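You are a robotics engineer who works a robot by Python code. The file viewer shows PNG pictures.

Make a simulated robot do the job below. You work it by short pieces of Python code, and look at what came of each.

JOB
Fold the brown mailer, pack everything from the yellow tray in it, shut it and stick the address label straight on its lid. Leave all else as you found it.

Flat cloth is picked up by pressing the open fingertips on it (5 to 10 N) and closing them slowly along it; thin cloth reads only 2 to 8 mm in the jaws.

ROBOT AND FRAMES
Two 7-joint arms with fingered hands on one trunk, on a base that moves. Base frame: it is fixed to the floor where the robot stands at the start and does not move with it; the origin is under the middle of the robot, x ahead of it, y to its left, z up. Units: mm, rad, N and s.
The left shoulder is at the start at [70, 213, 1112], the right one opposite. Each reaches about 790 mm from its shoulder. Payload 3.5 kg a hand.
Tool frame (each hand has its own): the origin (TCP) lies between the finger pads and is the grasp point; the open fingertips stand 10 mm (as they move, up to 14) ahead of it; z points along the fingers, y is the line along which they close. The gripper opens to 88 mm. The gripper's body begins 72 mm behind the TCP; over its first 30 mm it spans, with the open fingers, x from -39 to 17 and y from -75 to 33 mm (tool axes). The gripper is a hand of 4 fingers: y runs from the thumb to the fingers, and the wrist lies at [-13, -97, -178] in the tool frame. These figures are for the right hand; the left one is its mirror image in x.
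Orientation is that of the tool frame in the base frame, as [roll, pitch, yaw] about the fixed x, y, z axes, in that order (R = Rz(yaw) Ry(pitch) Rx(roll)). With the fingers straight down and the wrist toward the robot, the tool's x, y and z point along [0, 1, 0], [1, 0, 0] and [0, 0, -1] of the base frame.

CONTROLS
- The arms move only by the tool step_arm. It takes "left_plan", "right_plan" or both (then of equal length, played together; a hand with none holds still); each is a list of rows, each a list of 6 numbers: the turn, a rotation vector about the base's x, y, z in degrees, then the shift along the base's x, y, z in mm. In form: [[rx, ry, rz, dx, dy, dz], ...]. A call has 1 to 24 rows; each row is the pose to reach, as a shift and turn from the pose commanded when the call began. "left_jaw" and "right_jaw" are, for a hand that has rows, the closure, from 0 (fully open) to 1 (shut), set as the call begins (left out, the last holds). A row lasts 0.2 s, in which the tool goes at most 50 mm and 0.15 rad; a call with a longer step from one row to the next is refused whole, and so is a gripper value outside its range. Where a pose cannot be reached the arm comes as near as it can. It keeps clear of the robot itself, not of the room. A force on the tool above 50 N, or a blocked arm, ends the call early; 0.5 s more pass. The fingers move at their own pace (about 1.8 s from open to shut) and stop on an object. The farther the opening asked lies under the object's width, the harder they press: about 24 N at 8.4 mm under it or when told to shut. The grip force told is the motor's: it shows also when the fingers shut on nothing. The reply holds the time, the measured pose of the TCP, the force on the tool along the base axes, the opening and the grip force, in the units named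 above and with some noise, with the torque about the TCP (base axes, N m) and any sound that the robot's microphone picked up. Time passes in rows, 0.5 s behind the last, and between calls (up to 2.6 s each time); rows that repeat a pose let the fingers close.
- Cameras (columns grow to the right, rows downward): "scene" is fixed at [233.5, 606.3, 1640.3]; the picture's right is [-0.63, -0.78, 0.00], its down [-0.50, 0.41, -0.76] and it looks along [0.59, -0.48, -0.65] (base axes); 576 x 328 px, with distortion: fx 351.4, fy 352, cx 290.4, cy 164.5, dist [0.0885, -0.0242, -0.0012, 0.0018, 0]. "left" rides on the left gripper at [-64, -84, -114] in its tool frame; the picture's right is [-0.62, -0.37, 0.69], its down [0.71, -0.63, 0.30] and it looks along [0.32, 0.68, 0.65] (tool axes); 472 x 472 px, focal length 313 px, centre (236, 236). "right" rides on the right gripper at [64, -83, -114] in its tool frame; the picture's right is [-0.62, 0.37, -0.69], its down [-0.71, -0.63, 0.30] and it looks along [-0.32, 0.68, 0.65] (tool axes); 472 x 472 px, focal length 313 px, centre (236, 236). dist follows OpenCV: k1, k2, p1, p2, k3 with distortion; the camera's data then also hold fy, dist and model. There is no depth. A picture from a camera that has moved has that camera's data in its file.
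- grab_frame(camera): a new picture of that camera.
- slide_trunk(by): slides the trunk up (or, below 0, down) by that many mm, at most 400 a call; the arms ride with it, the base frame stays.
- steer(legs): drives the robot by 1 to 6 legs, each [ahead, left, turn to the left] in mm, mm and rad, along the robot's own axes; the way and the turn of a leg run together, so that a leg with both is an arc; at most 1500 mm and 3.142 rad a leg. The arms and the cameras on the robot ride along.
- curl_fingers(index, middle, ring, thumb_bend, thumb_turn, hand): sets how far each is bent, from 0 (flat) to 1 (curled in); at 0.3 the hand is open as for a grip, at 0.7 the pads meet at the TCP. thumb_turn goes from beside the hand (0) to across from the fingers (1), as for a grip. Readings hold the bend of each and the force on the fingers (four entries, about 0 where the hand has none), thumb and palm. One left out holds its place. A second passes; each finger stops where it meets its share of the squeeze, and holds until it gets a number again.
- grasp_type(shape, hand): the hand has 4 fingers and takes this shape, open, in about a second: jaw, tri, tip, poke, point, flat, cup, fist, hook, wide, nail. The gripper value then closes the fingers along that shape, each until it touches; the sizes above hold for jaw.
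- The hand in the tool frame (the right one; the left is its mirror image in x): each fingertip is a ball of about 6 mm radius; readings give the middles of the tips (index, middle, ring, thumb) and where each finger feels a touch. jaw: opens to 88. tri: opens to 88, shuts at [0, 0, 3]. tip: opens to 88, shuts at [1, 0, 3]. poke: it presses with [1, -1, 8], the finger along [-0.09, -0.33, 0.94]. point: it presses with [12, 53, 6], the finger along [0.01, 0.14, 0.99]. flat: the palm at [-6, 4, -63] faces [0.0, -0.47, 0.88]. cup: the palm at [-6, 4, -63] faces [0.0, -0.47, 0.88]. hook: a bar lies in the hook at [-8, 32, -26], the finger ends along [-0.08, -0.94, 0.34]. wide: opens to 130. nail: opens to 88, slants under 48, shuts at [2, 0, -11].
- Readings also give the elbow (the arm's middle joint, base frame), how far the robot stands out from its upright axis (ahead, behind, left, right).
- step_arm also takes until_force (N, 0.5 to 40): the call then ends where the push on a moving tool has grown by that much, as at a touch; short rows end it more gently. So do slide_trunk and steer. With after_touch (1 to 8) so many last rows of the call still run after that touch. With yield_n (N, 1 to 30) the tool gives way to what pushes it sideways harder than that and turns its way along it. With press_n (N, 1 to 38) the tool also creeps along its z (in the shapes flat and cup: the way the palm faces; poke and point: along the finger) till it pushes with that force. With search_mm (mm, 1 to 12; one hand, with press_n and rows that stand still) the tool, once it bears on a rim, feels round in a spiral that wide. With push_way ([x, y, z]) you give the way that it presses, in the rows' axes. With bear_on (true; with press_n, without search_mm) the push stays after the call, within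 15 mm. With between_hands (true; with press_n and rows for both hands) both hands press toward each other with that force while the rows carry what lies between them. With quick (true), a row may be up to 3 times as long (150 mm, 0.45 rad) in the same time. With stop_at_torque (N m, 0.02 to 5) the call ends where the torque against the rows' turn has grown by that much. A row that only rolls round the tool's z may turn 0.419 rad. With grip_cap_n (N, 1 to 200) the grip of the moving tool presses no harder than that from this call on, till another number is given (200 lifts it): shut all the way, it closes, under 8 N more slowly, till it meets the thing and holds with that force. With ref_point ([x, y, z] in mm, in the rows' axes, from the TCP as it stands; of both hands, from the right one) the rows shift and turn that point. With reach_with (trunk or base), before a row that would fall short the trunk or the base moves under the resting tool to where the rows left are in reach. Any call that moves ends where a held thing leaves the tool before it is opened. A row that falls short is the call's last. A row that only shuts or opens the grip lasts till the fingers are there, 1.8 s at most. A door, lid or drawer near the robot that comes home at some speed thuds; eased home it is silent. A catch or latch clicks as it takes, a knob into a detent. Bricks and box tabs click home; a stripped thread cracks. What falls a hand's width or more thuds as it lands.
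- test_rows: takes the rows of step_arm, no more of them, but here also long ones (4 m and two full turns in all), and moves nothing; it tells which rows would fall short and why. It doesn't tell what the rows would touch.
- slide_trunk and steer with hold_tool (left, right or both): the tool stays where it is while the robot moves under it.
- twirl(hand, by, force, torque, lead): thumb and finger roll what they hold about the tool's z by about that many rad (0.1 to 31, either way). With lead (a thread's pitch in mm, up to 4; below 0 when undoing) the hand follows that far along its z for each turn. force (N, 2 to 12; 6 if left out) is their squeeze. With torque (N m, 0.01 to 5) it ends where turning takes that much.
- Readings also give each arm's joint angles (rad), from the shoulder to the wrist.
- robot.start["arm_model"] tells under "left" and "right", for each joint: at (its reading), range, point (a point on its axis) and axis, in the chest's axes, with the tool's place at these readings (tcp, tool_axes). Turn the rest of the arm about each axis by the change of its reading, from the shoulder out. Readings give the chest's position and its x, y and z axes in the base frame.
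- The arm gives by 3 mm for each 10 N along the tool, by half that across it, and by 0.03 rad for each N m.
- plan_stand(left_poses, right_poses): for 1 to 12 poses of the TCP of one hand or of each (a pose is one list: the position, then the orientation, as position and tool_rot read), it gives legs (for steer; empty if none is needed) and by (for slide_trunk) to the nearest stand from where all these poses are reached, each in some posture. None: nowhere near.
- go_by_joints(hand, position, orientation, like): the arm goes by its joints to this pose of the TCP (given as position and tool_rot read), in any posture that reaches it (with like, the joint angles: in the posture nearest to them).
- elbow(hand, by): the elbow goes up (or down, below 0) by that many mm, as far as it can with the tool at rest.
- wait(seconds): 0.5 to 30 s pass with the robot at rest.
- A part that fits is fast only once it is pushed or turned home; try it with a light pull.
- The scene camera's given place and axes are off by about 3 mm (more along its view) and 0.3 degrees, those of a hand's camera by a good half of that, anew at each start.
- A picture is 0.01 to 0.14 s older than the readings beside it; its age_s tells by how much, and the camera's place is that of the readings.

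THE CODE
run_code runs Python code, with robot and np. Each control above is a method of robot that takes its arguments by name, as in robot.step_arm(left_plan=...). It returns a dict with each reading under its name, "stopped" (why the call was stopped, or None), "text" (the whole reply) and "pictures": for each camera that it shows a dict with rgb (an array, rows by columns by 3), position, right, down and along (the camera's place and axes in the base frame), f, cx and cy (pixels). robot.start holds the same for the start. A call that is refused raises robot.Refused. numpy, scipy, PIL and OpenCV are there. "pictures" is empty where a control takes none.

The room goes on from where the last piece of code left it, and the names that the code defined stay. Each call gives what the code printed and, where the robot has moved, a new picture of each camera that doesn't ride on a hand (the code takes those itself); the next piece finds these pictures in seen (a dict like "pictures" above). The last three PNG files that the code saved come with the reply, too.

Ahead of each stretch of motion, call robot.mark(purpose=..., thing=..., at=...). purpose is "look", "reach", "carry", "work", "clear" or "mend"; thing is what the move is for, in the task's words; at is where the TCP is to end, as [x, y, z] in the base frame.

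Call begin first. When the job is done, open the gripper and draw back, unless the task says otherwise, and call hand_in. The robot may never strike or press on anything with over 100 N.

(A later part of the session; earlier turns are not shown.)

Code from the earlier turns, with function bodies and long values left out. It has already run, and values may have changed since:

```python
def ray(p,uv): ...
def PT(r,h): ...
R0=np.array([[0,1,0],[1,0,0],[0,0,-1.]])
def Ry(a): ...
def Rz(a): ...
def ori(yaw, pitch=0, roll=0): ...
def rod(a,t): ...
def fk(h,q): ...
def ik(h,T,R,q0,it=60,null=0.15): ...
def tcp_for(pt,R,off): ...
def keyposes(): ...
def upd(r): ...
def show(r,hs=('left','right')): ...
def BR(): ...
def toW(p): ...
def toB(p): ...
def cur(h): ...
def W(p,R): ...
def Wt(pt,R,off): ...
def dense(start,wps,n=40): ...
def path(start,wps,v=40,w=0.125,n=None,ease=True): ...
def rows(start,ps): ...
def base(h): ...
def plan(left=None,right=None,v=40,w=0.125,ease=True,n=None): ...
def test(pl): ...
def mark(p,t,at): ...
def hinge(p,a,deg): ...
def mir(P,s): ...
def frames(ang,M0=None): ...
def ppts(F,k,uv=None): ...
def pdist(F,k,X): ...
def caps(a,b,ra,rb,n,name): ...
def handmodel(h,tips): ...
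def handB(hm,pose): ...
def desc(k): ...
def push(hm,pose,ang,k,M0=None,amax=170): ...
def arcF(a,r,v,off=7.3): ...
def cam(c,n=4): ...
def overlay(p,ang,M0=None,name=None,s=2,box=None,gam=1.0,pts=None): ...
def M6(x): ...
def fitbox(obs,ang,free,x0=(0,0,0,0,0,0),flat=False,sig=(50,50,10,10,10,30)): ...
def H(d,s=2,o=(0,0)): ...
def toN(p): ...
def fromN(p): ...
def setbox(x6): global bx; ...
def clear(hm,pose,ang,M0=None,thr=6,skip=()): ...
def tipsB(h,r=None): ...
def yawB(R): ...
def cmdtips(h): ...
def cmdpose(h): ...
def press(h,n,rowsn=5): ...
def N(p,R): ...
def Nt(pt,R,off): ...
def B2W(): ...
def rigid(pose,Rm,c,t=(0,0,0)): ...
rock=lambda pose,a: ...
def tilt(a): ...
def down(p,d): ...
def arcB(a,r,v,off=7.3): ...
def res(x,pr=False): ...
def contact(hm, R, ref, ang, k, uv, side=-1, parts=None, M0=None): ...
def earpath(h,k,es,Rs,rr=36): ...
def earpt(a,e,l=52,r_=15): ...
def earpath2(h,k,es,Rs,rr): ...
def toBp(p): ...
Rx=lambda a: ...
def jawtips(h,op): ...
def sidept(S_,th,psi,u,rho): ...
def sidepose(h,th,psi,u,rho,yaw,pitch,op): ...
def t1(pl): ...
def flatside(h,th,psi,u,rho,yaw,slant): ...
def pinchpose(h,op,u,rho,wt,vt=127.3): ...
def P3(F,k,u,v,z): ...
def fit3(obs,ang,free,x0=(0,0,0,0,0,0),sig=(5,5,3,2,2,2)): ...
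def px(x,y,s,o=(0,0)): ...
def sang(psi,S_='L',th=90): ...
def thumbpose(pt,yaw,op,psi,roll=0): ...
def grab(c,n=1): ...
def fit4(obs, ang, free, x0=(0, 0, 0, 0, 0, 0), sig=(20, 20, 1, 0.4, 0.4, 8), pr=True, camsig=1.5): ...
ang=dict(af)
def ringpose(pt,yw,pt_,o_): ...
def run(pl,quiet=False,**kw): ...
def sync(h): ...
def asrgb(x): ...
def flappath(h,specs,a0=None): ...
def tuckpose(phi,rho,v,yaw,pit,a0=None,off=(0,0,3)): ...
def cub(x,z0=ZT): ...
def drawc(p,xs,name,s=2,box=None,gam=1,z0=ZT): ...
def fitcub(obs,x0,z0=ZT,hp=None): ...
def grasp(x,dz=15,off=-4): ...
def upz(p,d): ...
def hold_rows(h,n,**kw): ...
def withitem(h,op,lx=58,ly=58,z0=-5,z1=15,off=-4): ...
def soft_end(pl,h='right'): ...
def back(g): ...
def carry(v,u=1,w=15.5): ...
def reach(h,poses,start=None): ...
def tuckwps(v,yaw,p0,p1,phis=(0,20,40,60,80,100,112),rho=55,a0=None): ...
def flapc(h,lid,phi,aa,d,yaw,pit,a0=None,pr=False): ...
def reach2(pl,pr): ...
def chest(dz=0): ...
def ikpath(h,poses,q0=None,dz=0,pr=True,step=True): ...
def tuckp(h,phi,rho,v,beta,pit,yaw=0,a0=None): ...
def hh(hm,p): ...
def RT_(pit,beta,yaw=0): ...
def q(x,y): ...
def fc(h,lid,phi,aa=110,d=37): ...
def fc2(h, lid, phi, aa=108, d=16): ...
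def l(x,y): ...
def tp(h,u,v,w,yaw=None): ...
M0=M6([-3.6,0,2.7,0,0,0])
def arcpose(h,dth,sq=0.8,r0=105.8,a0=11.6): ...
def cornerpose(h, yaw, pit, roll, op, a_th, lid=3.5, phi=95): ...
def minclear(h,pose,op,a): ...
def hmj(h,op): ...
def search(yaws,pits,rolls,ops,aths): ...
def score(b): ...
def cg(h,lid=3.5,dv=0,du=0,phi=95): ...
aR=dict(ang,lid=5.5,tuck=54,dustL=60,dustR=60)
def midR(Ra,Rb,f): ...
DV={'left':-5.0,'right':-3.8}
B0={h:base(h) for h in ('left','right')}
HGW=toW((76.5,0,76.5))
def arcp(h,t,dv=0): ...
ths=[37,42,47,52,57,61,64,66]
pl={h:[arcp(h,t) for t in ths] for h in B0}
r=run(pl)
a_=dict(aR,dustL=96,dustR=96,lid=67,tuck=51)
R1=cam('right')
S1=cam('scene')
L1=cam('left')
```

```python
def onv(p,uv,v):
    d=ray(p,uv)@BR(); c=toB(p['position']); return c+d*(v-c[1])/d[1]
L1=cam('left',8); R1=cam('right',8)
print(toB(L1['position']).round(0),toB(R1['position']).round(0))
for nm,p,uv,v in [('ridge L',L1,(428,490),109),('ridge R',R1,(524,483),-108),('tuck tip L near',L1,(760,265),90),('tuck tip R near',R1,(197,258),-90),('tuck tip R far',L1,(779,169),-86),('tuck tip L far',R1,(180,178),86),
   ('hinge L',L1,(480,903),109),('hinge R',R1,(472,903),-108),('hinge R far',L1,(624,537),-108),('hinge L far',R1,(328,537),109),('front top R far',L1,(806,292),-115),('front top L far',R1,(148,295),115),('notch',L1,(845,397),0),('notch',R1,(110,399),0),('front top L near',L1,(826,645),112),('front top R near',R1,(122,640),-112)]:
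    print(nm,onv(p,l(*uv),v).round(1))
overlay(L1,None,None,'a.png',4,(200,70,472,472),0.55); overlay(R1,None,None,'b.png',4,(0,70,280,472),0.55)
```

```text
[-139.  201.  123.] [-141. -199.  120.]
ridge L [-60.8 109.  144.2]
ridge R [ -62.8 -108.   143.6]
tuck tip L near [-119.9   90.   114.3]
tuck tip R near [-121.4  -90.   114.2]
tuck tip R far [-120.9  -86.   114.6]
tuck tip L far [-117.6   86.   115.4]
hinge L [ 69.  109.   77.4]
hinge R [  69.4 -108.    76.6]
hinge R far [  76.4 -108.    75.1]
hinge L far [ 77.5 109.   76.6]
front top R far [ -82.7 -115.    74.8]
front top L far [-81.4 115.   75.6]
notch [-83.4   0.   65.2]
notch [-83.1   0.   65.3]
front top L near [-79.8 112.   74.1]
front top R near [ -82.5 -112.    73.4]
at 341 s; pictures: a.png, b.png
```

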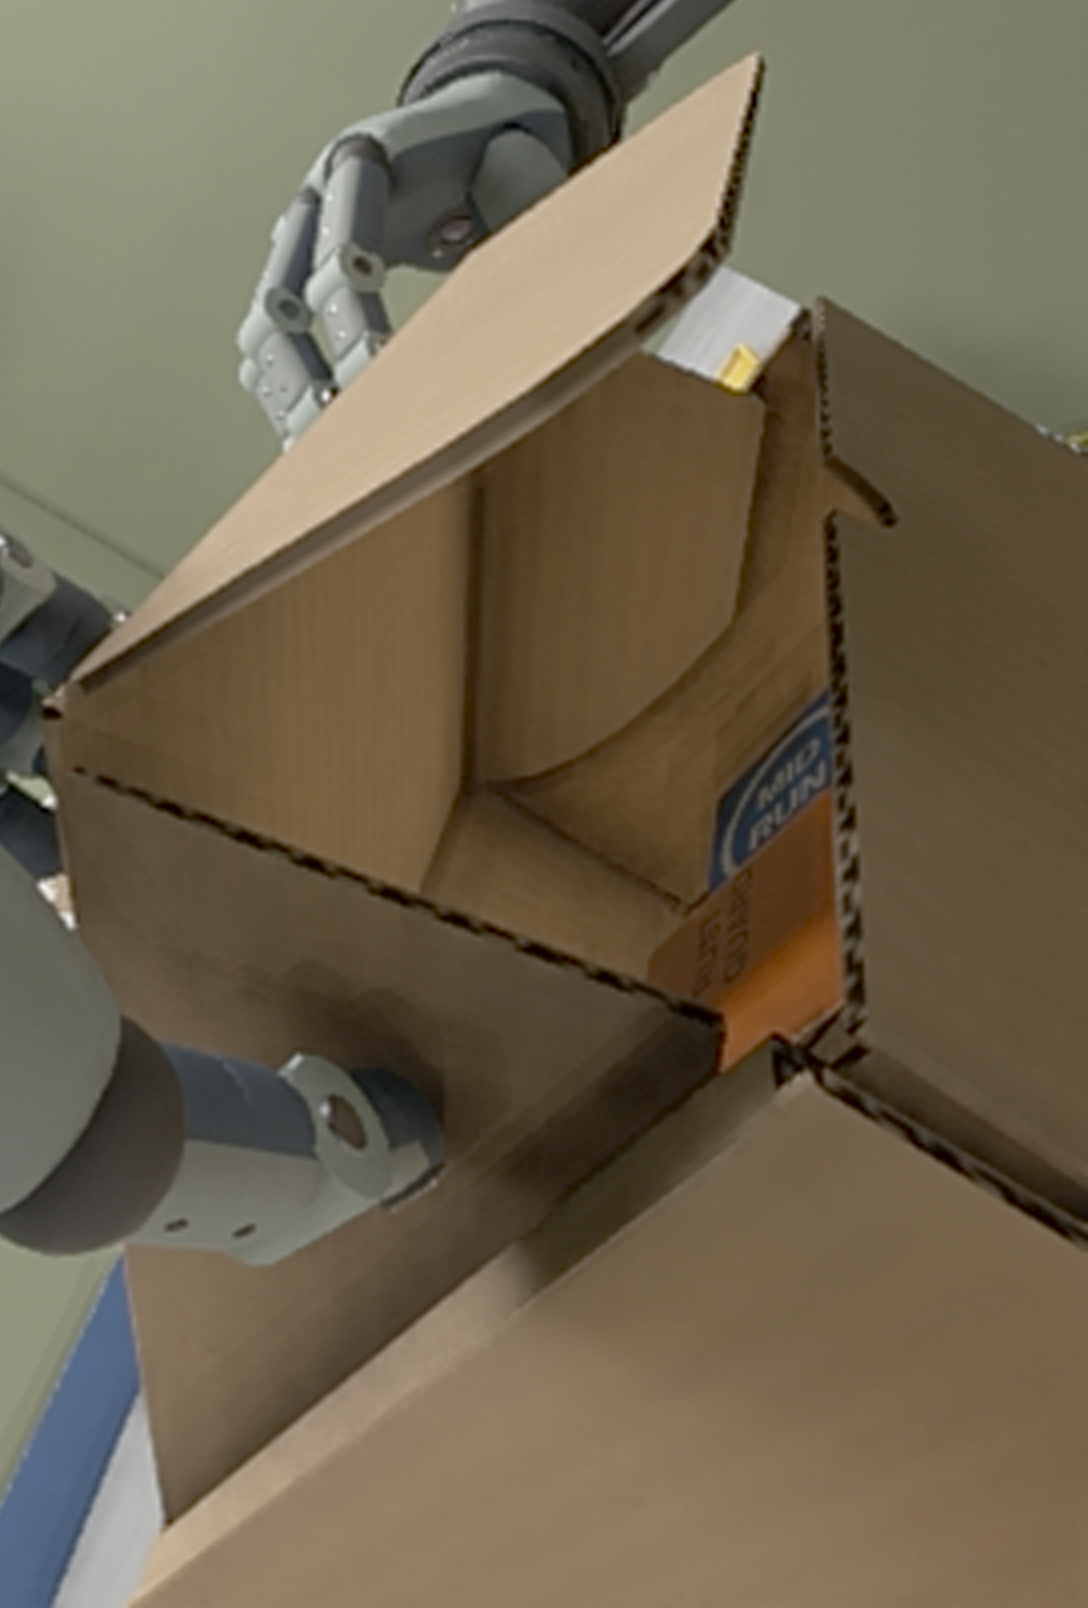

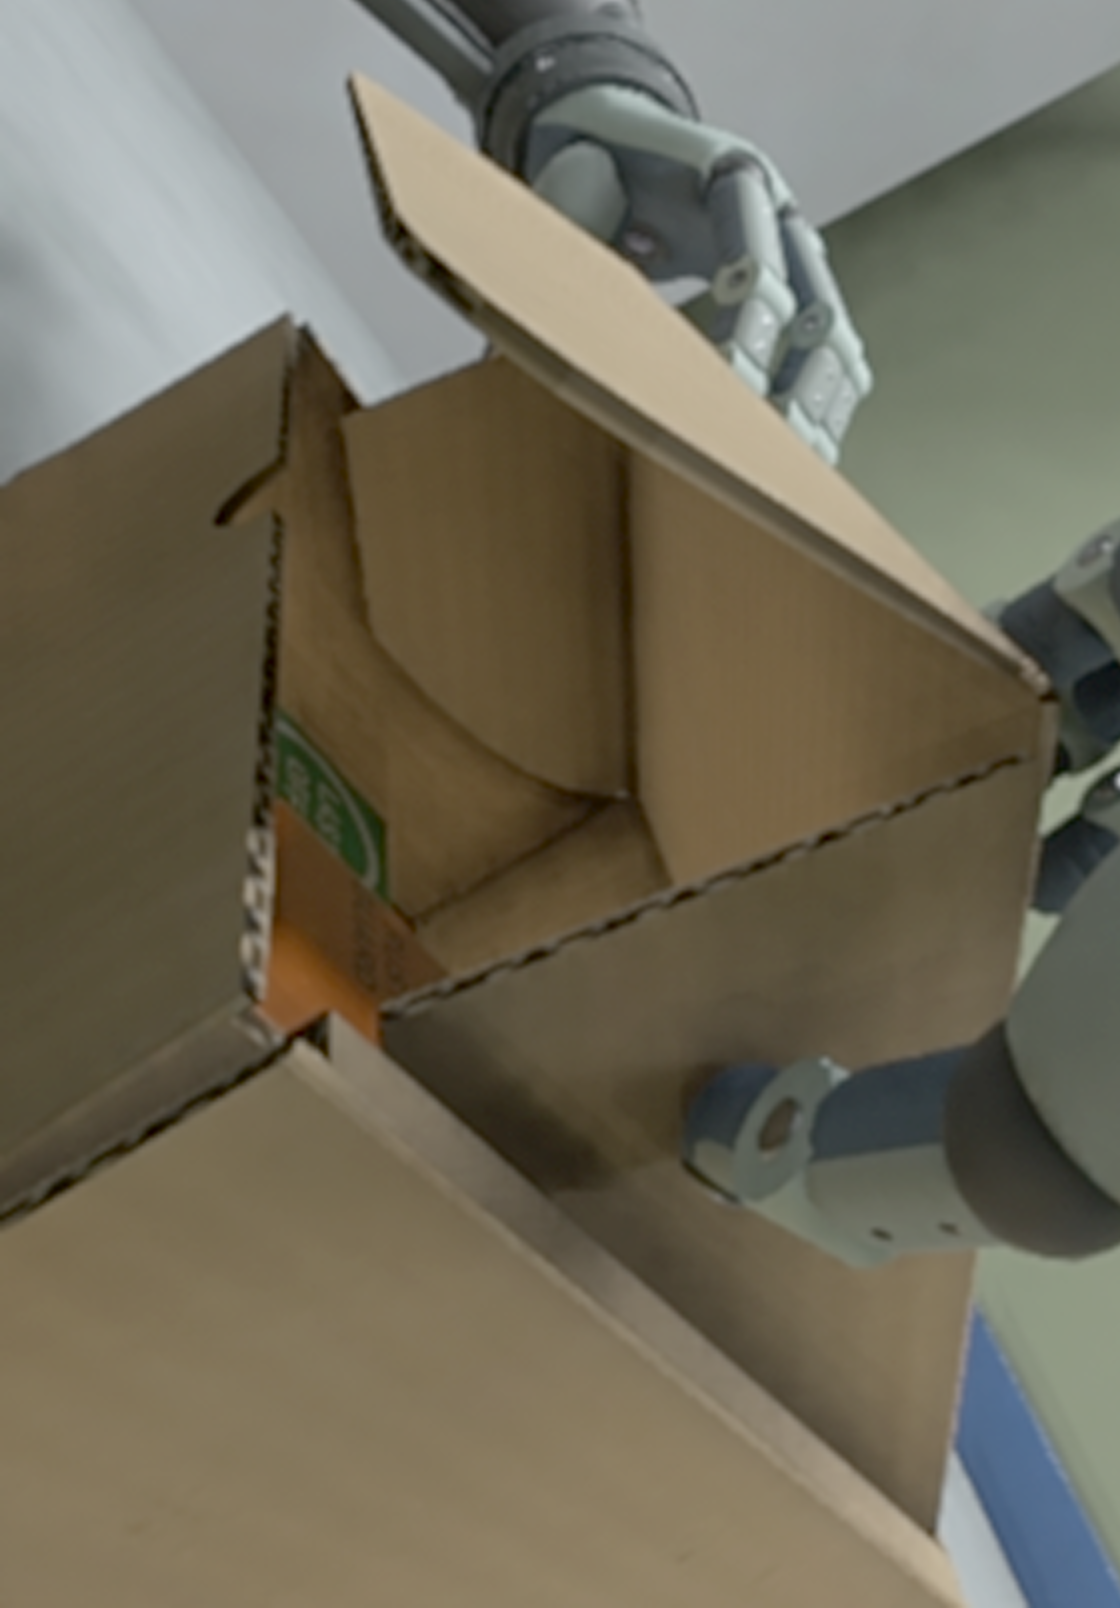

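```python
HG=np.array([74.,76.]); LL=151.; 
def lid2(th,a,n):
    t=np.radians(th); return HG+(LL+a)*np.array([-np.sin(t),np.cos(t)])+n*np.array([np.cos(t),np.sin(t)])
def ridgepose(th,phi,rho=40,D=65.,v=0,yaw=4,gapF=6.3,gapT=6.3):
    f=np.radians(phi); T=(rho*np.cos(f)+gapT*np.sin(f),-rho*np.sin(f)+gapT*np.cos(f))
    x=-(T[0]-np.sqrt(D*D-(gapF-T[1])**2)); Tw=lid2(th,*T); Fw=lid2(th,-x,gapF)
    pit=np.degrees(np.arctan2(Fw[1]-Tw[1],Fw[0]-Tw[0])); R=ori(yaw,pit)
    return Wt((Tw[0],v,Tw[1]),R,(0,-33,3)),pit,x,Tw
ang.update(back=88.8,dustL=88,dustR=88); M0=M6([-4.2,0,1.8,0,0,0])
def A_(th,phi): return dict(ang,lid=th+1.2,tuck=phi)
hmR53=hmj('right',53); hmL50=hmj('left',50)
for th,phi in [(59.5,50),(59.5,70),(59.5,90),(59.5,108),(65,108),(70,108)]:
    p,pit,x,Tw=ridgepose(th,phi); print(th,phi,toB(p[0]).round(0),round(pit),round(x),Tw.round(0),'tip',lid2(th,67*np.cos(np.radians(phi)),-67*np.sin(np.radians(phi))).round(0),clear(hmR53,p,A_(th,phi),M0,thr=6))
p0=ridgepose(59.5,47)[0]; c=base('right')
RA=[(c[0]+BR()@np.array([6,-10,22]),c[1]),(toW((-22,-85,178)),midR(c[1],p0[1],0.35)),(toW((-45,-25,185)),midR(c[1],p0[1],0.85)),(p0[0]+[0,0,12],p0[1]),p0]
for p in path(c,RA,v=25): print(toB(p[0]).round(0),clear(hmR53,p,A_(60,52),M0,thr=5))
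LA=arcp('left',62,7)
stop=Wt((74.5+1.3+5+1,32,50),ori(-90,10),(0,-31.5,3))
LB=[(LA[0]+BR()@np.array([14,8,26]),LA[1]),(toW((50,88,150)),midR(LA[1],stop[1],0.5)),(toW((92,25,105)),midR(LA[1],stop[1],0.92)),(stop[0]+BR()@np.array([6,0,8]),stop[1]),stop]
for p in path(LA,LB,v=25): print('L',toB(p[0]).round(0),clear(hmL50,p,A_(59.5,52),M0,thr=8))
RC=[ridgepose(th,phi)[0] for th,phi in [(59.5,70),(59.5,90),(59.5,108),(70,108)]]
print(reach2([LA]*5+LB+[stop]*4,RA+[p0]*5+RC))
```

```text
59.5 50 [-63.   2. 148.] 0 26 [-96. 145.] tip [-119.  130.] ['lid:index -3@(277,10)', 'tuck:thumb -1@(342,0)']
59.5 70 [-59.   2. 140.] 9 30 [-91. 132.] tip [-108.  110.] ['lid:index -3@(272,9)', 'tuck:thumb -0@(342,0)']
59.5 90 [-51.   2. 133.] 15 39 [-82. 121.] tip [-90.  95.] ['lid:index -3@(262,9)', 'tuck:thumb -0@(341,0)']
59.5 108 [-40.   2. 126.] 15 52 [-71. 115.] tip [-71.  87.] ['lid:index -3@(250,9)', 'tuck:thumb 0@(341,0)']
65 108 [-44.   2. 115.] 20 52 [-74. 101.] tip [-71.  73.] ['lid:index -3@(250,9)', 'tuck:thumb 0@(341,0)']
70 108 [-47.   2. 105.] 25 52 [-76.  88.] tip [-70.  61.] ['lid:index -3@(250,9)', 'tuck:thumb 0@(341,0)']
[-27. -95. 130.] ['lid:index 5@(275,-68)', 'dustR:thumb -2@(253,-135)']
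[-23. -98. 153.] ['lid:thumb 5@(263,-117)', 'dustR:thumb 2@(263,-113)']
[-22. -95. 164.] ['lid:thumb 2@(271,-115)', 'dustR:thumb 1@(271,-104)']
[-22. -92. 171.] ['lid:thumb 2@(278,-112)', 'dustR:thumb 3@(278,-99)']
[-22. -89. 175.] ['lid:thumb 4@(284,-108)']
[-22. -84. 178.] []
[-24. -78. 180.] []
[-26. -70. 182.] []
[-30. -60. 183.] []
[-34. -49. 184.] []
[-40. -37. 185.] []
[-45. -24. 185.] []
[-55.  -9. 179.] []
[-63.   2. 161.] []
[-63.   2. 149.] ['lid:index -2@(277,10)', 'tuck:thumb 4@(341,0)']
L [-23. 100. 136.] ['dustL:thumb 2@(255,129)']
L [ -9. 104. 150.] ['dustL:thumb 8@(250,109)']
L [ 14. 102. 150.] []
L [ 31.  97. 150.] []
L [ 48.  89. 150.] []
L [ 64.  75. 145.] []
L [ 76.  59. 134.] []
L [ 86.  42. 121.] []
L [ 92.  26. 106.] []
L [92. 11. 88.] []
L [88.  2. 67.] ['back:index 0@(152,-29)', 'lid:index 1@(145,-29)']
L [82.  1. 58.] ['back:index -7@(149,-29)', 'lid:index -7@(152,-29)']
right hand would fall short: row 14 (row 14: the arm would meet the robot's body; short by 22.0 mm and 0.192 rad; the last pose is in reach with the trunk moved by -100.0 mm; with reach_with the robot looks for a place from which the rows are in reach)
at 341 s; pictures: scene
```

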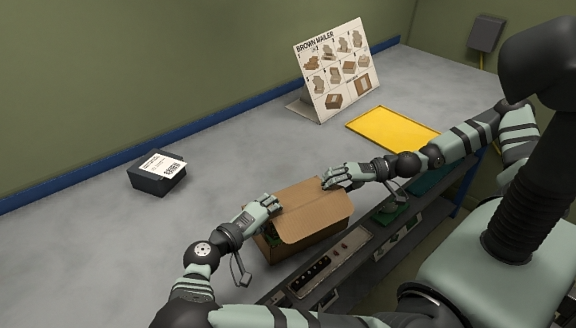

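```python
def ridgepose(th,phi,rho=40,D=65.,v=0,yaw=20,beta=0,gapF=6.0,gapT=6.0):
    Dp=D*np.cos(np.radians(yaw))
    f=np.radians(phi); T=(rho*np.cos(f)+gapT*np.sin(f),-rho*np.sin(f)+gapT*np.cos(f))
    x=-(T[0]-np.sqrt(Dp*Dp-(gapF-T[1])**2)); Tw=lid2(th,*T); Fw=lid2(th,-x,gapF)
    pit=np.degrees(np.arctan2(Fw[1]-Tw[1],Fw[0]-Tw[0])); R=Ry(-pit)@Rz(yaw)@Rx(beta)@R0
    return Wt((Tw[0],v,Tw[1]),R,(0,-33,3)),pit,x,Tw
stop=Wt((74.5+1.3+5+1.5,33,46),ori(-85.5,10),(0,-31.5,3))
LB=[(LA[0]+BR()@np.array([14,8,26]),LA[1]),(toW((52,88,150)),midR(LA[1],stop[1],0.5)),(toW((98,27,105)),midR(LA[1],stop[1],0.92)),(stop[0]+BR()@np.array([9,0,10]),stop[1]),stop]
for p in path(LA,LB,v=25)[-4:]: print('L',toB(p[0]).round(0),clear(hmL50,p,A_(59.5,52),M0,thr=8))
for yaw,beta in [(15,0),(25,0),(35,0),(10,15),(20,15),(20,25)]:
    p0=ridgepose(59.5,47,yaw=yaw,beta=beta)[0]
    RA=[(c[0]+BR()@np.array([6,-16,20]),c[1]),(toW((-20,-96,180)),midR(c[1],p0[1],0.35)),(toW((-45,-25,187)),midR(c[1],p0[1],0.85)),(p0[0]+[0,0,12],p0[1]),p0]
    RC=[ridgepose(th,phi,yaw=yaw,beta=beta)[0] for th,phi in [(59.5,70),(59.5,90),(59.5,108),(65,108),(70,108)]]
    print(yaw,beta,reach2([LA]*5+LB+[stop]*5,RA+[p0]*5+RC)[:150])
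    o=ikpath('right',[cur('right')]+RA+RC,None,pr=False); print('   ',o[-1][0].round(2),np.round([x[2] for x in o],2))
```

```text
L [ 98.  24. 102.] []
L [98. 10. 83.] []
L [92.  2. 62.] ['back:thumb 2@(155,37)', 'lid:thumb 3@(144,37)']
L [85.  3. 54.] ['back:thumb -7@(152,38)', 'lid:thumb -6@(150,38)']
15 0 right hand would fall short: row 14, 15 (row 14: the arm would meet the robot's body; short by 4.0 mm and 0.035 rad; the last pose is in reach with th
    [ 2.52 -0.4   1.14  2.1   1.33  0.3   0.8 ] [0.14 0.14 0.06 0.35 0.33 0.35 0.27 0.21 0.21 0.11 0.  ]
25 0 right hand would fall short: row 14, 15 (row 14: the arm would meet the robot's body; short by 4.0 mm and 0.035 rad; another posture of the arm reache
    [ 2.51 -0.4   1.14  2.15  1.33  0.42  0.69] [0.14 0.14 0.07 0.39 0.36 0.38 0.31 0.23 0.24 0.12 0.  ]
35 0 right hand would fall short: row 14, 15 (row 14: the arm would meet the robot's body; short by 8.0 mm and 0.052 rad; another posture of the arm reache
    [ 2.44 -0.4   1.15  2.19  1.47  0.59  0.6 ] [0.14 0.14 0.09 0.35 0.39 0.4  0.31 0.19 0.2  0.06 0.  ]
10 15 every row is in reach
    [ 2.48 -0.26  1.1   2.25  1.25  0.52  0.99] [0.14 0.14 0.06 0.34 0.39 0.41 0.35 0.32 0.34 0.28 0.15]
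20 15 every row is in reach
    [ 2.44 -0.19  1.11  2.27  1.21  0.62  0.76] [0.14 0.14 0.09 0.33 0.44 0.44 0.33 0.3  0.32 0.28 0.22]
20 25 every row is in reach
    [2.32 0.01 1.11 2.33 1.1  0.81 0.61] [0.14 0.14 0.1  0.29 0.37 0.36 0.26 0.23 0.26 0.22 0.19]
at 341 s; pictures: scene
```

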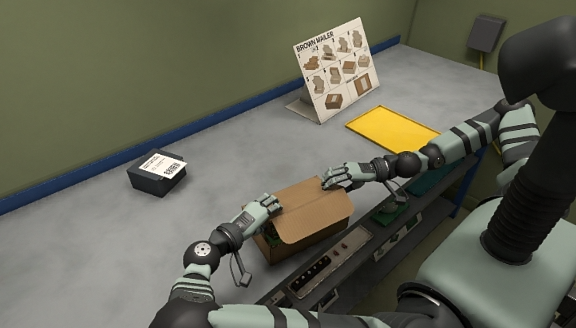

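```python
RP=dict(yaw=18,beta=16)
p0=ridgepose(59.5,47,**RP)[0]
RA=[(c[0]+BR()@np.array([6,-16,20]),c[1]),(toW((-20,-96,180)),midR(c[1],p0[1],0.35)),(toW((-45,-25,187)),midR(c[1],p0[1],0.85)),(p0[0]+[0,0,12],p0[1]),p0]
RC=[ridgepose(th,phi,**RP)[0] for th,phi in [(59.5,70),(59.5,90),(59.5,108),(65,108),(70,108)]]
for p,(th,phi) in zip([p0]+RC,[(59.5,52),(59.5,70),(59.5,90),(59.5,108),(65,108),(70,108)]): print(toB(p[0]).round(0),clear(hmR53,p,A_(th,phi),M0,thr=6), toB(p[0]+np.array([[5,32.5,3],[-9,32.5,3],[-23,32.5,0.3]])@p[1].T).round(0).tolist())
for p in path(c,RA,v=25)[:7]: print(toB(p[0]).round(0),clear(hmR53,p,A_(60,52),M0,thr=6))
stop=Wt((74.5+1.3+5+1.5,33,48),ori(-84,10,-16),(0,-31.5,3)); print(toB(stop[0]+np.array([[-5.5,30.6,2.5],[0,-31.5,3]])@stop[1].T).round(1))
LB=[(LA[0]+BR()@np.array([14,8,26]),LA[1]),(toW((52,88,150)),midR(LA[1],stop[1],0.5)),(toW((98,30,105)),midR(LA[1],stop[1],0.92)),(stop[0]+BR()@np.array([9,0,10]),stop[1]),stop]
for p in path(LA,LB,v=25)[-4:]: print('L',toB(p[0]).round(0),clear(hmL50,p,A_(59.5,52),M0,thr=8))
print(reach2([LA]*5+LB+[stop]*5,RA+[p0]*5+RC)[:250])
```

```text
[-65.   9. 150.] ['lid:middle -5@(276,13)', 'tuck:thumb 2@(342,1)'] [[-35.0, 25.0, 148.0], [-31.0, 12.0, 144.0], [-27.0, -1.0, 143.0]]
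[-60.   9. 141.] ['lid:middle -3@(271,13)', 'tuck:thumb -1@(342,1)'] [[-32.0, 25.0, 146.0], [-27.0, 12.0, 143.0], [-22.0, -1.0, 142.0]]
[-52.   9. 134.] ['lid:index -3@(268,25)', 'tuck:thumb -0@(341,1)'] [[-24.0, 25.0, 141.0], [-19.0, 12.0, 138.0], [-14.0, -1.0, 139.0]]
[-41.   9. 127.] ['lid:index -3@(255,25)', 'tuck:thumb 0@(341,1)'] [[-13.0, 25.0, 134.0], [-8.0, 12.0, 132.0], [-3.0, -1.0, 132.0]]
[-46.   9. 116.] ['lid:index -3@(255,25)', 'tuck:thumb 0@(341,1)'] [[-18.0, 25.0, 126.0], [-13.0, 12.0, 124.0], [-8.0, -1.0, 124.0]]
[-49.   9. 105.] ['lid:index -3@(255,25)', 'tuck:thumb 0@(341,1)'] [[-22.0, 25.0, 118.0], [-17.0, 12.0, 116.0], [-12.0, -1.0, 117.0]]
[-27. -98. 127.] ['lid:index 3@(275,-70)', 'dustR:thumb 1@(253,-137)']
[ -23. -104.  149.] []
[ -21. -102.  164.] []
[ -20. -100.  172.] []
[-20. -98. 178.] []
[-20. -94. 181.] []
[-23. -85. 183.] []
[[ 86.5 -28.   60.4]
 [ 82.3  33.   48. ]]
L [ 98.  29. 104.] []
L [99. 12. 86.] []
L [96.  3. 64.] []
L [88.  3. 56.] ['back:thumb 1@(122,32)', 'lid:thumb 2@(144,39)']
every row is in reach
at 341 s; pictures: scene
```

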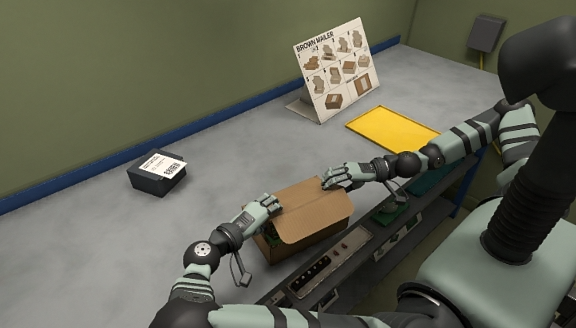

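```python
pr_=path(base('right'),RA,v=26,w=0.125); n=len(pr_)
pl_=path(base('left'),[LA],n=4,ease=False); pl_=pl_+[LA]*(n-4)
mark('reach','tuck flap and lid edge',p0[0])
r=run({'left':pl_,'right':pr_},left_jaw=0.38,right_jaw=0.39)
for h in ('left','right'): print(h,r[h+'_fingertips'],tipsB(h).round(1).tolist(),np.array(r[h+'_ft_force'])@BR())
a_=A_(59.5,52)
R1=cam('right'); overlay(R1,a_,M0,'a.png',2)
S1=cam('scene'); overlay(S1,a_,None,'b.png',5,(190,80,380,280),0.7)
L1=cam('left'); overlay(L1,a_,M0,'c.png',2)
```

```text
t 344.8 stopped None
  left pos [ 701.   290.7 1009. ] box [-27.77  97.22 126.  ] F [0.7, -0.7, -0.9] T [0.02, -0.01, 0.02] w 55.4 ff [0.0, 0.0, 0.1, 0.0, 0.1, 0.1] q [ 2.24  0.86  0.25  1.81 -0.87 -0.65 -1.5 ]
  right pos [ 652.   211.1 1033.5] box [-66.17  12.   150.5 ] F [0.4, -0.3, 2.2] T [-0.02, -0.06, 0.01] w 53.5 ff [0.1, 2.2, 0.0, 0.0, 0.0, 0.0] q [ 2.56  0.16  1.12  2.12  0.79 -0.    0.41]
  TEXT: left joints allow a turn about the tool's z of: [2.269, -5.236] | right joints allow a turn about the tool's z of: [1.047, -3.84]
  err left [-0.33  1.21  1.63] [ 0.2   0.17 -0.01]
  err right [-1.66  2.59  0.71] [-0.09 -0.27  0.14]
left [[-5.4, 32.8, 3.6], [10.2, 33.4, 3.4], [23.0, 33.8, 0.6], [-0.4, -34.4, 2.9]] [[-27.3, 70.7, 146.3], [-12.6, 75.4, 148.9], [-1.4, 81.1, 152.8], [-31.9, 118.8, 99.3]] [ 0.78 -0.6  -0.9 ]
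right [[5.2, 31.6, 3.6], [-9.0, 33.3, 4.6], [-23.4, 33.6, -0.3], [-0.7, -34.2, 2.3]] [[-38.0, 27.5, 148.5], [-32.2, 15.3, 143.6], [-27.2, 1.0, 144.4], [-98.7, 1.3, 148.1]] [ 0.44 -0.25  2.2 ]
at 345 s; pictures: scene, a.png, b.png, c.png
```

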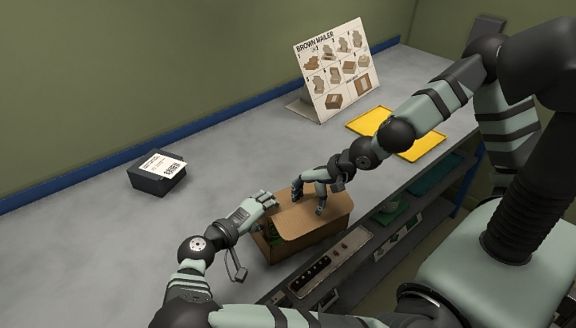

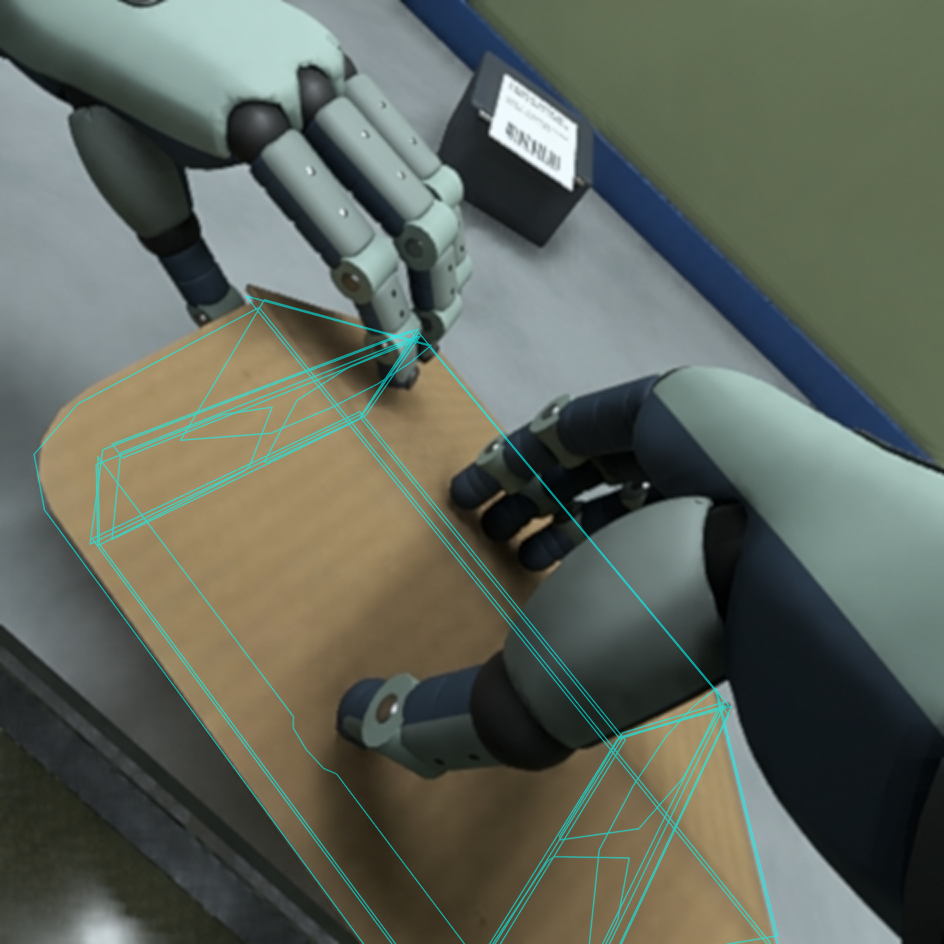

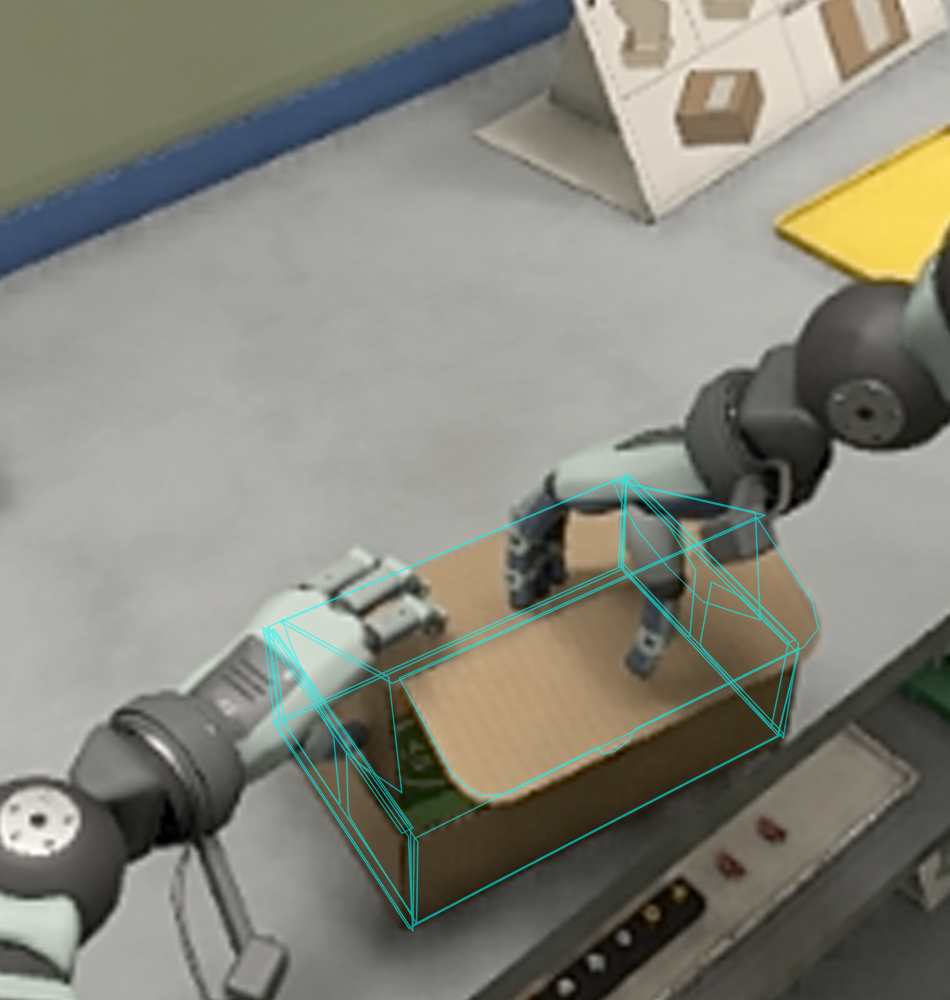

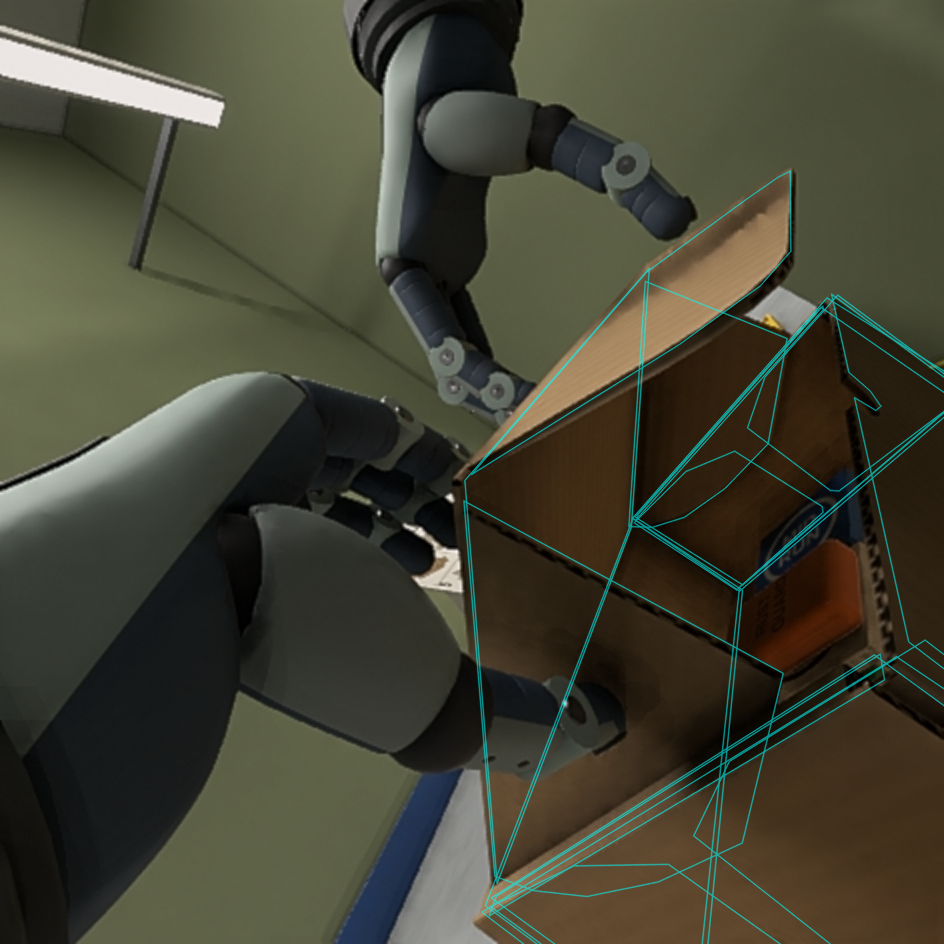

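```python
stop=Wt((74.5+1.3+5+1.5,34,48),ori(-87,10,-16),(0,-34,3)); print(toB(stop[0]+np.array([[-5.4,32.8,3.6],[-0.4,-34.4,2.9]])@stop[1].T).round(1))
LA=base('left')
LB=[(LA[0]+BR()@np.array([14,8,26]),LA[1]),(toW((52,92,150)),midR(LA[1],stop[1],0.5)),(toW((100,32,105)),midR(LA[1],stop[1],0.92)),(stop[0]+BR()@np.array([10,0,10]),stop[1]),stop]
pl=soft_end(plan(left=LB,v=28,w=0.125),'left')
XR=handB(hmR53,cur('right')); hmRhold=hmR53
print([hh(hmL50,p) for p in pl['left']],t1(pl))
mark('reach','back wall of the mailer',stop[0])
r=run(pl)
for h in ('left','right'): print(h,tipsB(h).round(1).tolist(),np.array(r[h+'_ft_force'])@BR())
R1=cam('right'); overlay(R1,a_,M0,'a.png',2)
S1=cam('scene'); overlay(S1,a_,None,'b.png',5,(190,80,380,280),0.7)
L1=cam('left'); overlay(L1,a_,M0,'c.png',2)
```

```text
[[ 83.6 -31.9  60.1]
 [ 81.9  34.4  48.1]]
['37 index-index', '48 index-index', '58 index-index', '63 index-middle1', '69 index-middle1', '76 index-middle1', '85 index-middle1', '95 index1-middle1', '104 index1-middle1', '104 thumb1-middle1', '90 cam-middle1', '86 cam-middle1', '85 cam-middle1'] (13, 'every row is in reach')
t 349.6 stopped None
  left pos [803.5 180.7 939.1] box [87.98  1.27 56.1 ] F [0.3, -0.2, -1.2] T [-0.01, 0.0, 0.02] w 55.4 ff [0.0, 0.1, 0.0, 0.0, 0.1, 0.0] q [ 1.78  0.12  0.87  0.71  0.19 -1.38 -1.55]
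  right pos [ 653.9  209.8 1032.9] box [-64.12  10.96 149.9 ] F [0.8, -0.5, 0.9] T [0.02, -0.06, -0.03] w 53.3 ff [0.0, 1.5, 0.0, 0.1, 0.1, 0.0] q [ 2.57  0.16  1.13  2.11  0.79 -0.01  0.41]
  TEXT: left joints allow a turn about the tool's z of: [0.0, -2.269]
  err left [ 1.52  0.06 -0.42] [ 0.33  0.02 -0.03]
left [[85.1, -31.9, 59.5], [100.2, -31.6, 55.4], [113.2, -30.8, 54.6], [83.4, 34.5, 47.9]] [ 0.32 -0.16 -1.2 ]
right [[-35.9, 26.5, 147.9], [-30.5, 14.3, 144.8], [-25.2, -0.0, 143.8], [-96.6, 0.3, 147.5]] [ 0.86 -0.39  0.9 ]
at 350 s; pictures: scene, a.png, b.png, c.png
```

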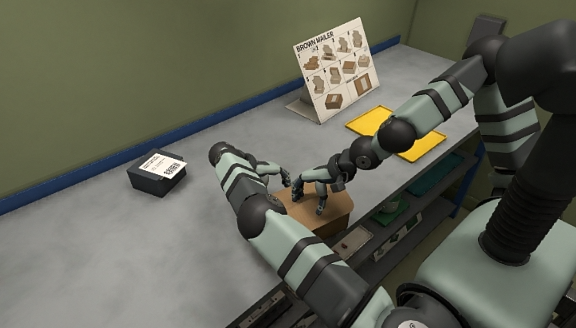

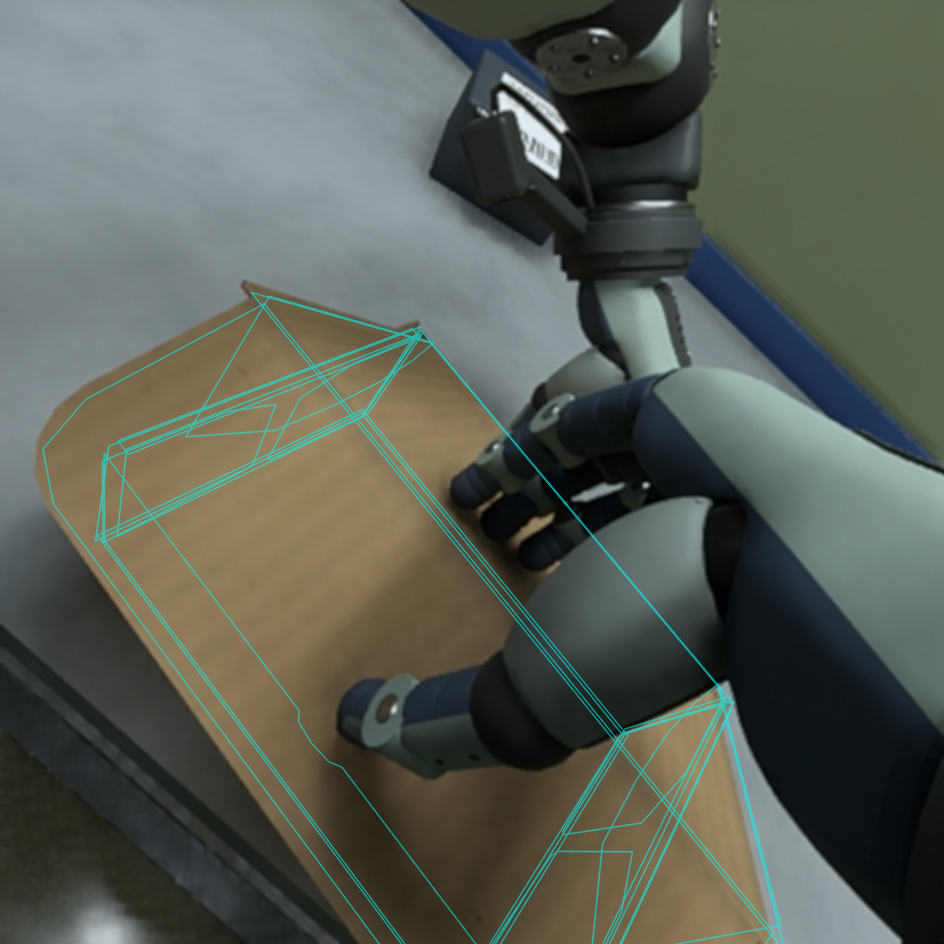

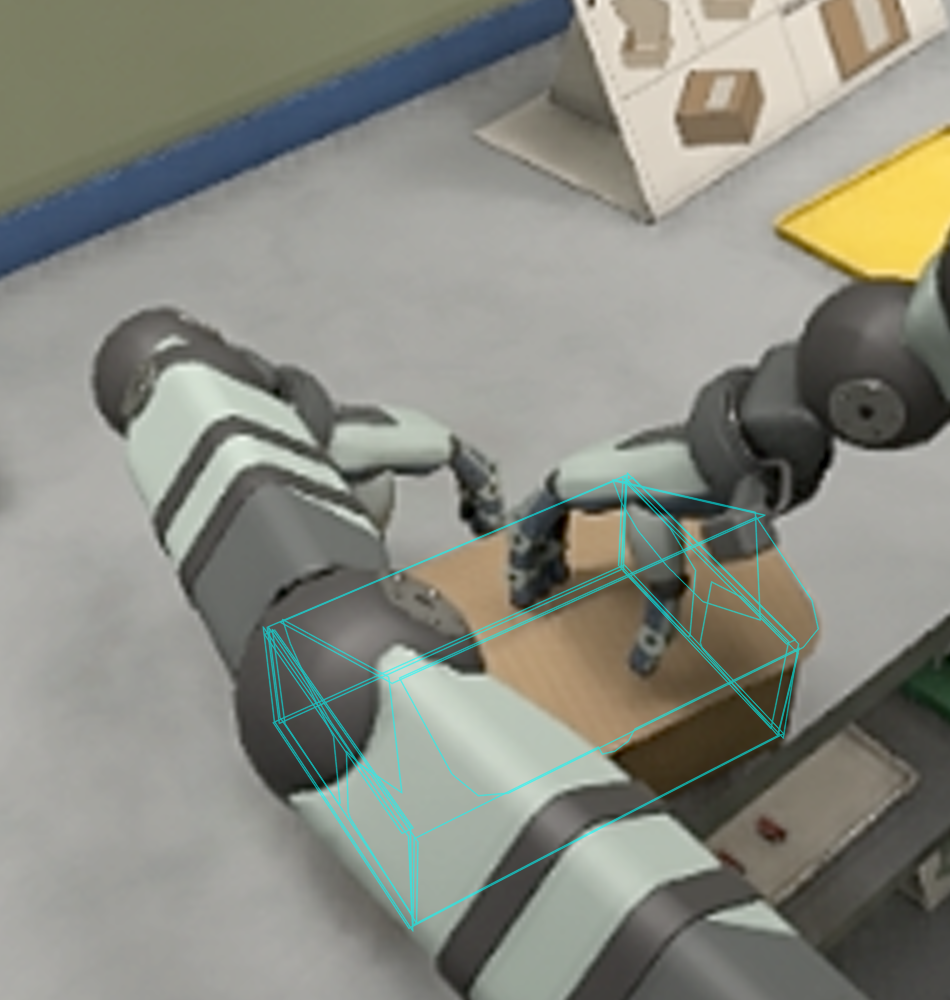

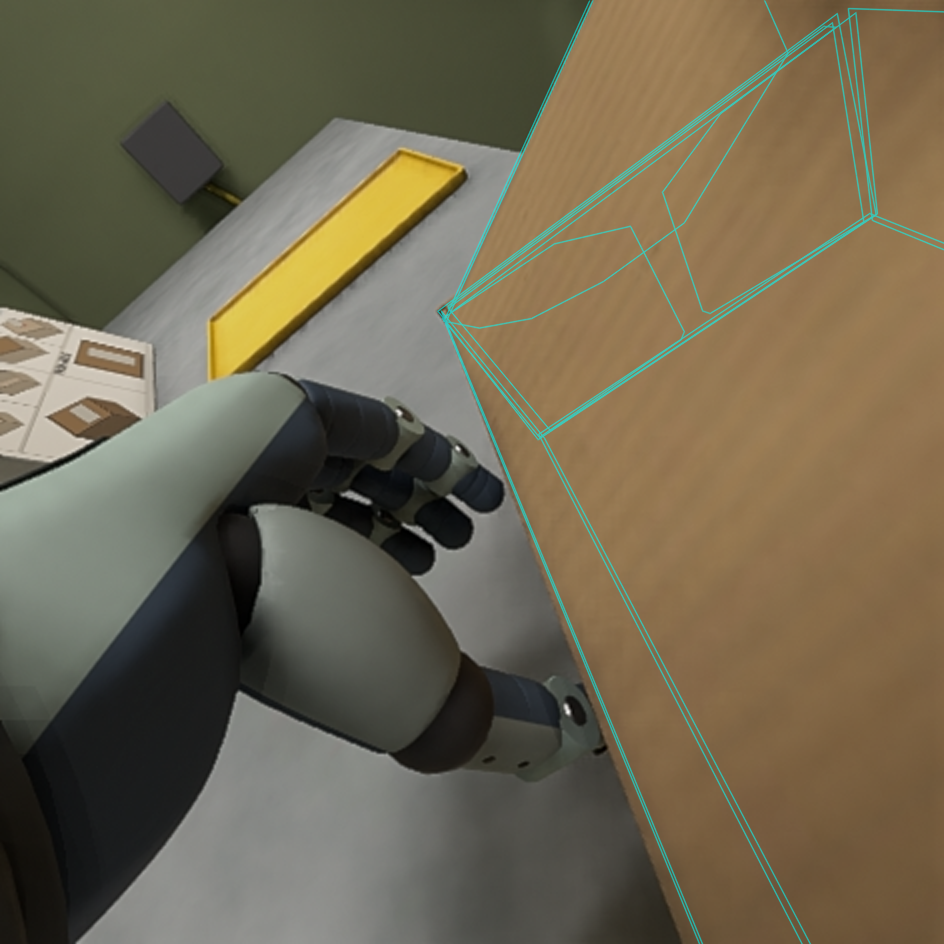

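```python
wr=[ridgepose(59.5,f,**RP)[0] for f in (58,70,82,94,108)]
pr_=path(base('right'),wr,v=7,w=0.05); n=len(pr_)
Ls=base('left'); Ls2=(Ls[0]+BR()@np.array([-3,0,0]),Ls[1])
pl_=path(Ls,[Ls2],n=2,ease=False)+[Ls2]*(n-2)
mark('work','bend the tuck flap in',wr[-1][0])
r=run({'left':pl_+[Ls2],'right':pr_+[pr_[-1]]})
for h in ('left','right'): print(h,r[h+'_fingertips'],tipsB(h).round(1).tolist(),np.array(r[h+'_ft_force'])@BR())
a_=A_(59.5,106)
R1=cam('right'); overlay(R1,a_,M0,'a.png',2)
S1=cam('scene'); overlay(S1,a_,None,'b.png',5,(190,80,380,280),0.7)
L1=cam('left'); overlay(L1,a_,M0,'c.png',2)
```

```text
t 352.3 stopped None
  left pos [799.8 182.2 939.4] box [84.12  2.28 56.4 ] F [2.2, 1.3, -0.8] T [0.0, 0.0, -0.05] w 53.1 ff [0.0, 0.0, 0.1, 0.0, 2.0, 0.0] q [ 1.79  0.14  0.87  0.75  0.2  -1.35 -1.56]
  right pos [ 675.1  205.5 1010.8] box [-42.54   9.41 127.8 ] F [-3.8, 0.5, 2.2] T [-0.01, 0.09, -0.06] w 54.9 ff [0.0, 0.1, 0.1, 0.1, 4.4, 0.1] q [ 2.57 -0.    1.07  2.22  0.89  0.37  0.53]
  TEXT: left joints allow a turn about the tool's z of: [0.175, -2.443] | right joints allow a turn about the tool's z of: [0.698, -3.316]
  err left [ 0.65  1.07 -0.12] [ 0.33 -0.04 -0.2 ]
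  err right [-1.24 -0.    0.68] [-0.27  0.17  0.15]
left [[-5.4, 32.8, 3.6], [10.2, 33.4, 3.4], [23.0, 33.8, 0.6], [1.3, -33.6, 1.6]] [[81.1, -30.9, 59.8], [96.2, -30.6, 55.8], [109.3, -29.9, 54.9], [81.7, 35.1, 49.1]] [ 2.02  1.57 -0.8 ]
right [[5.2, 31.6, 3.6], [-9.9, 33.0, 3.0], [-23.4, 33.6, -0.3], [0.6, -35.4, 2.7]] [[-15.1, 25.0, 134.2], [-8.3, 11.5, 132.6], [-3.5, -1.6, 133.6], [-74.3, -0.4, 115.4]] [-3.83  0.01  2.2 ]
at 352 s; pictures: scene, a.png, b.png, c.png
```

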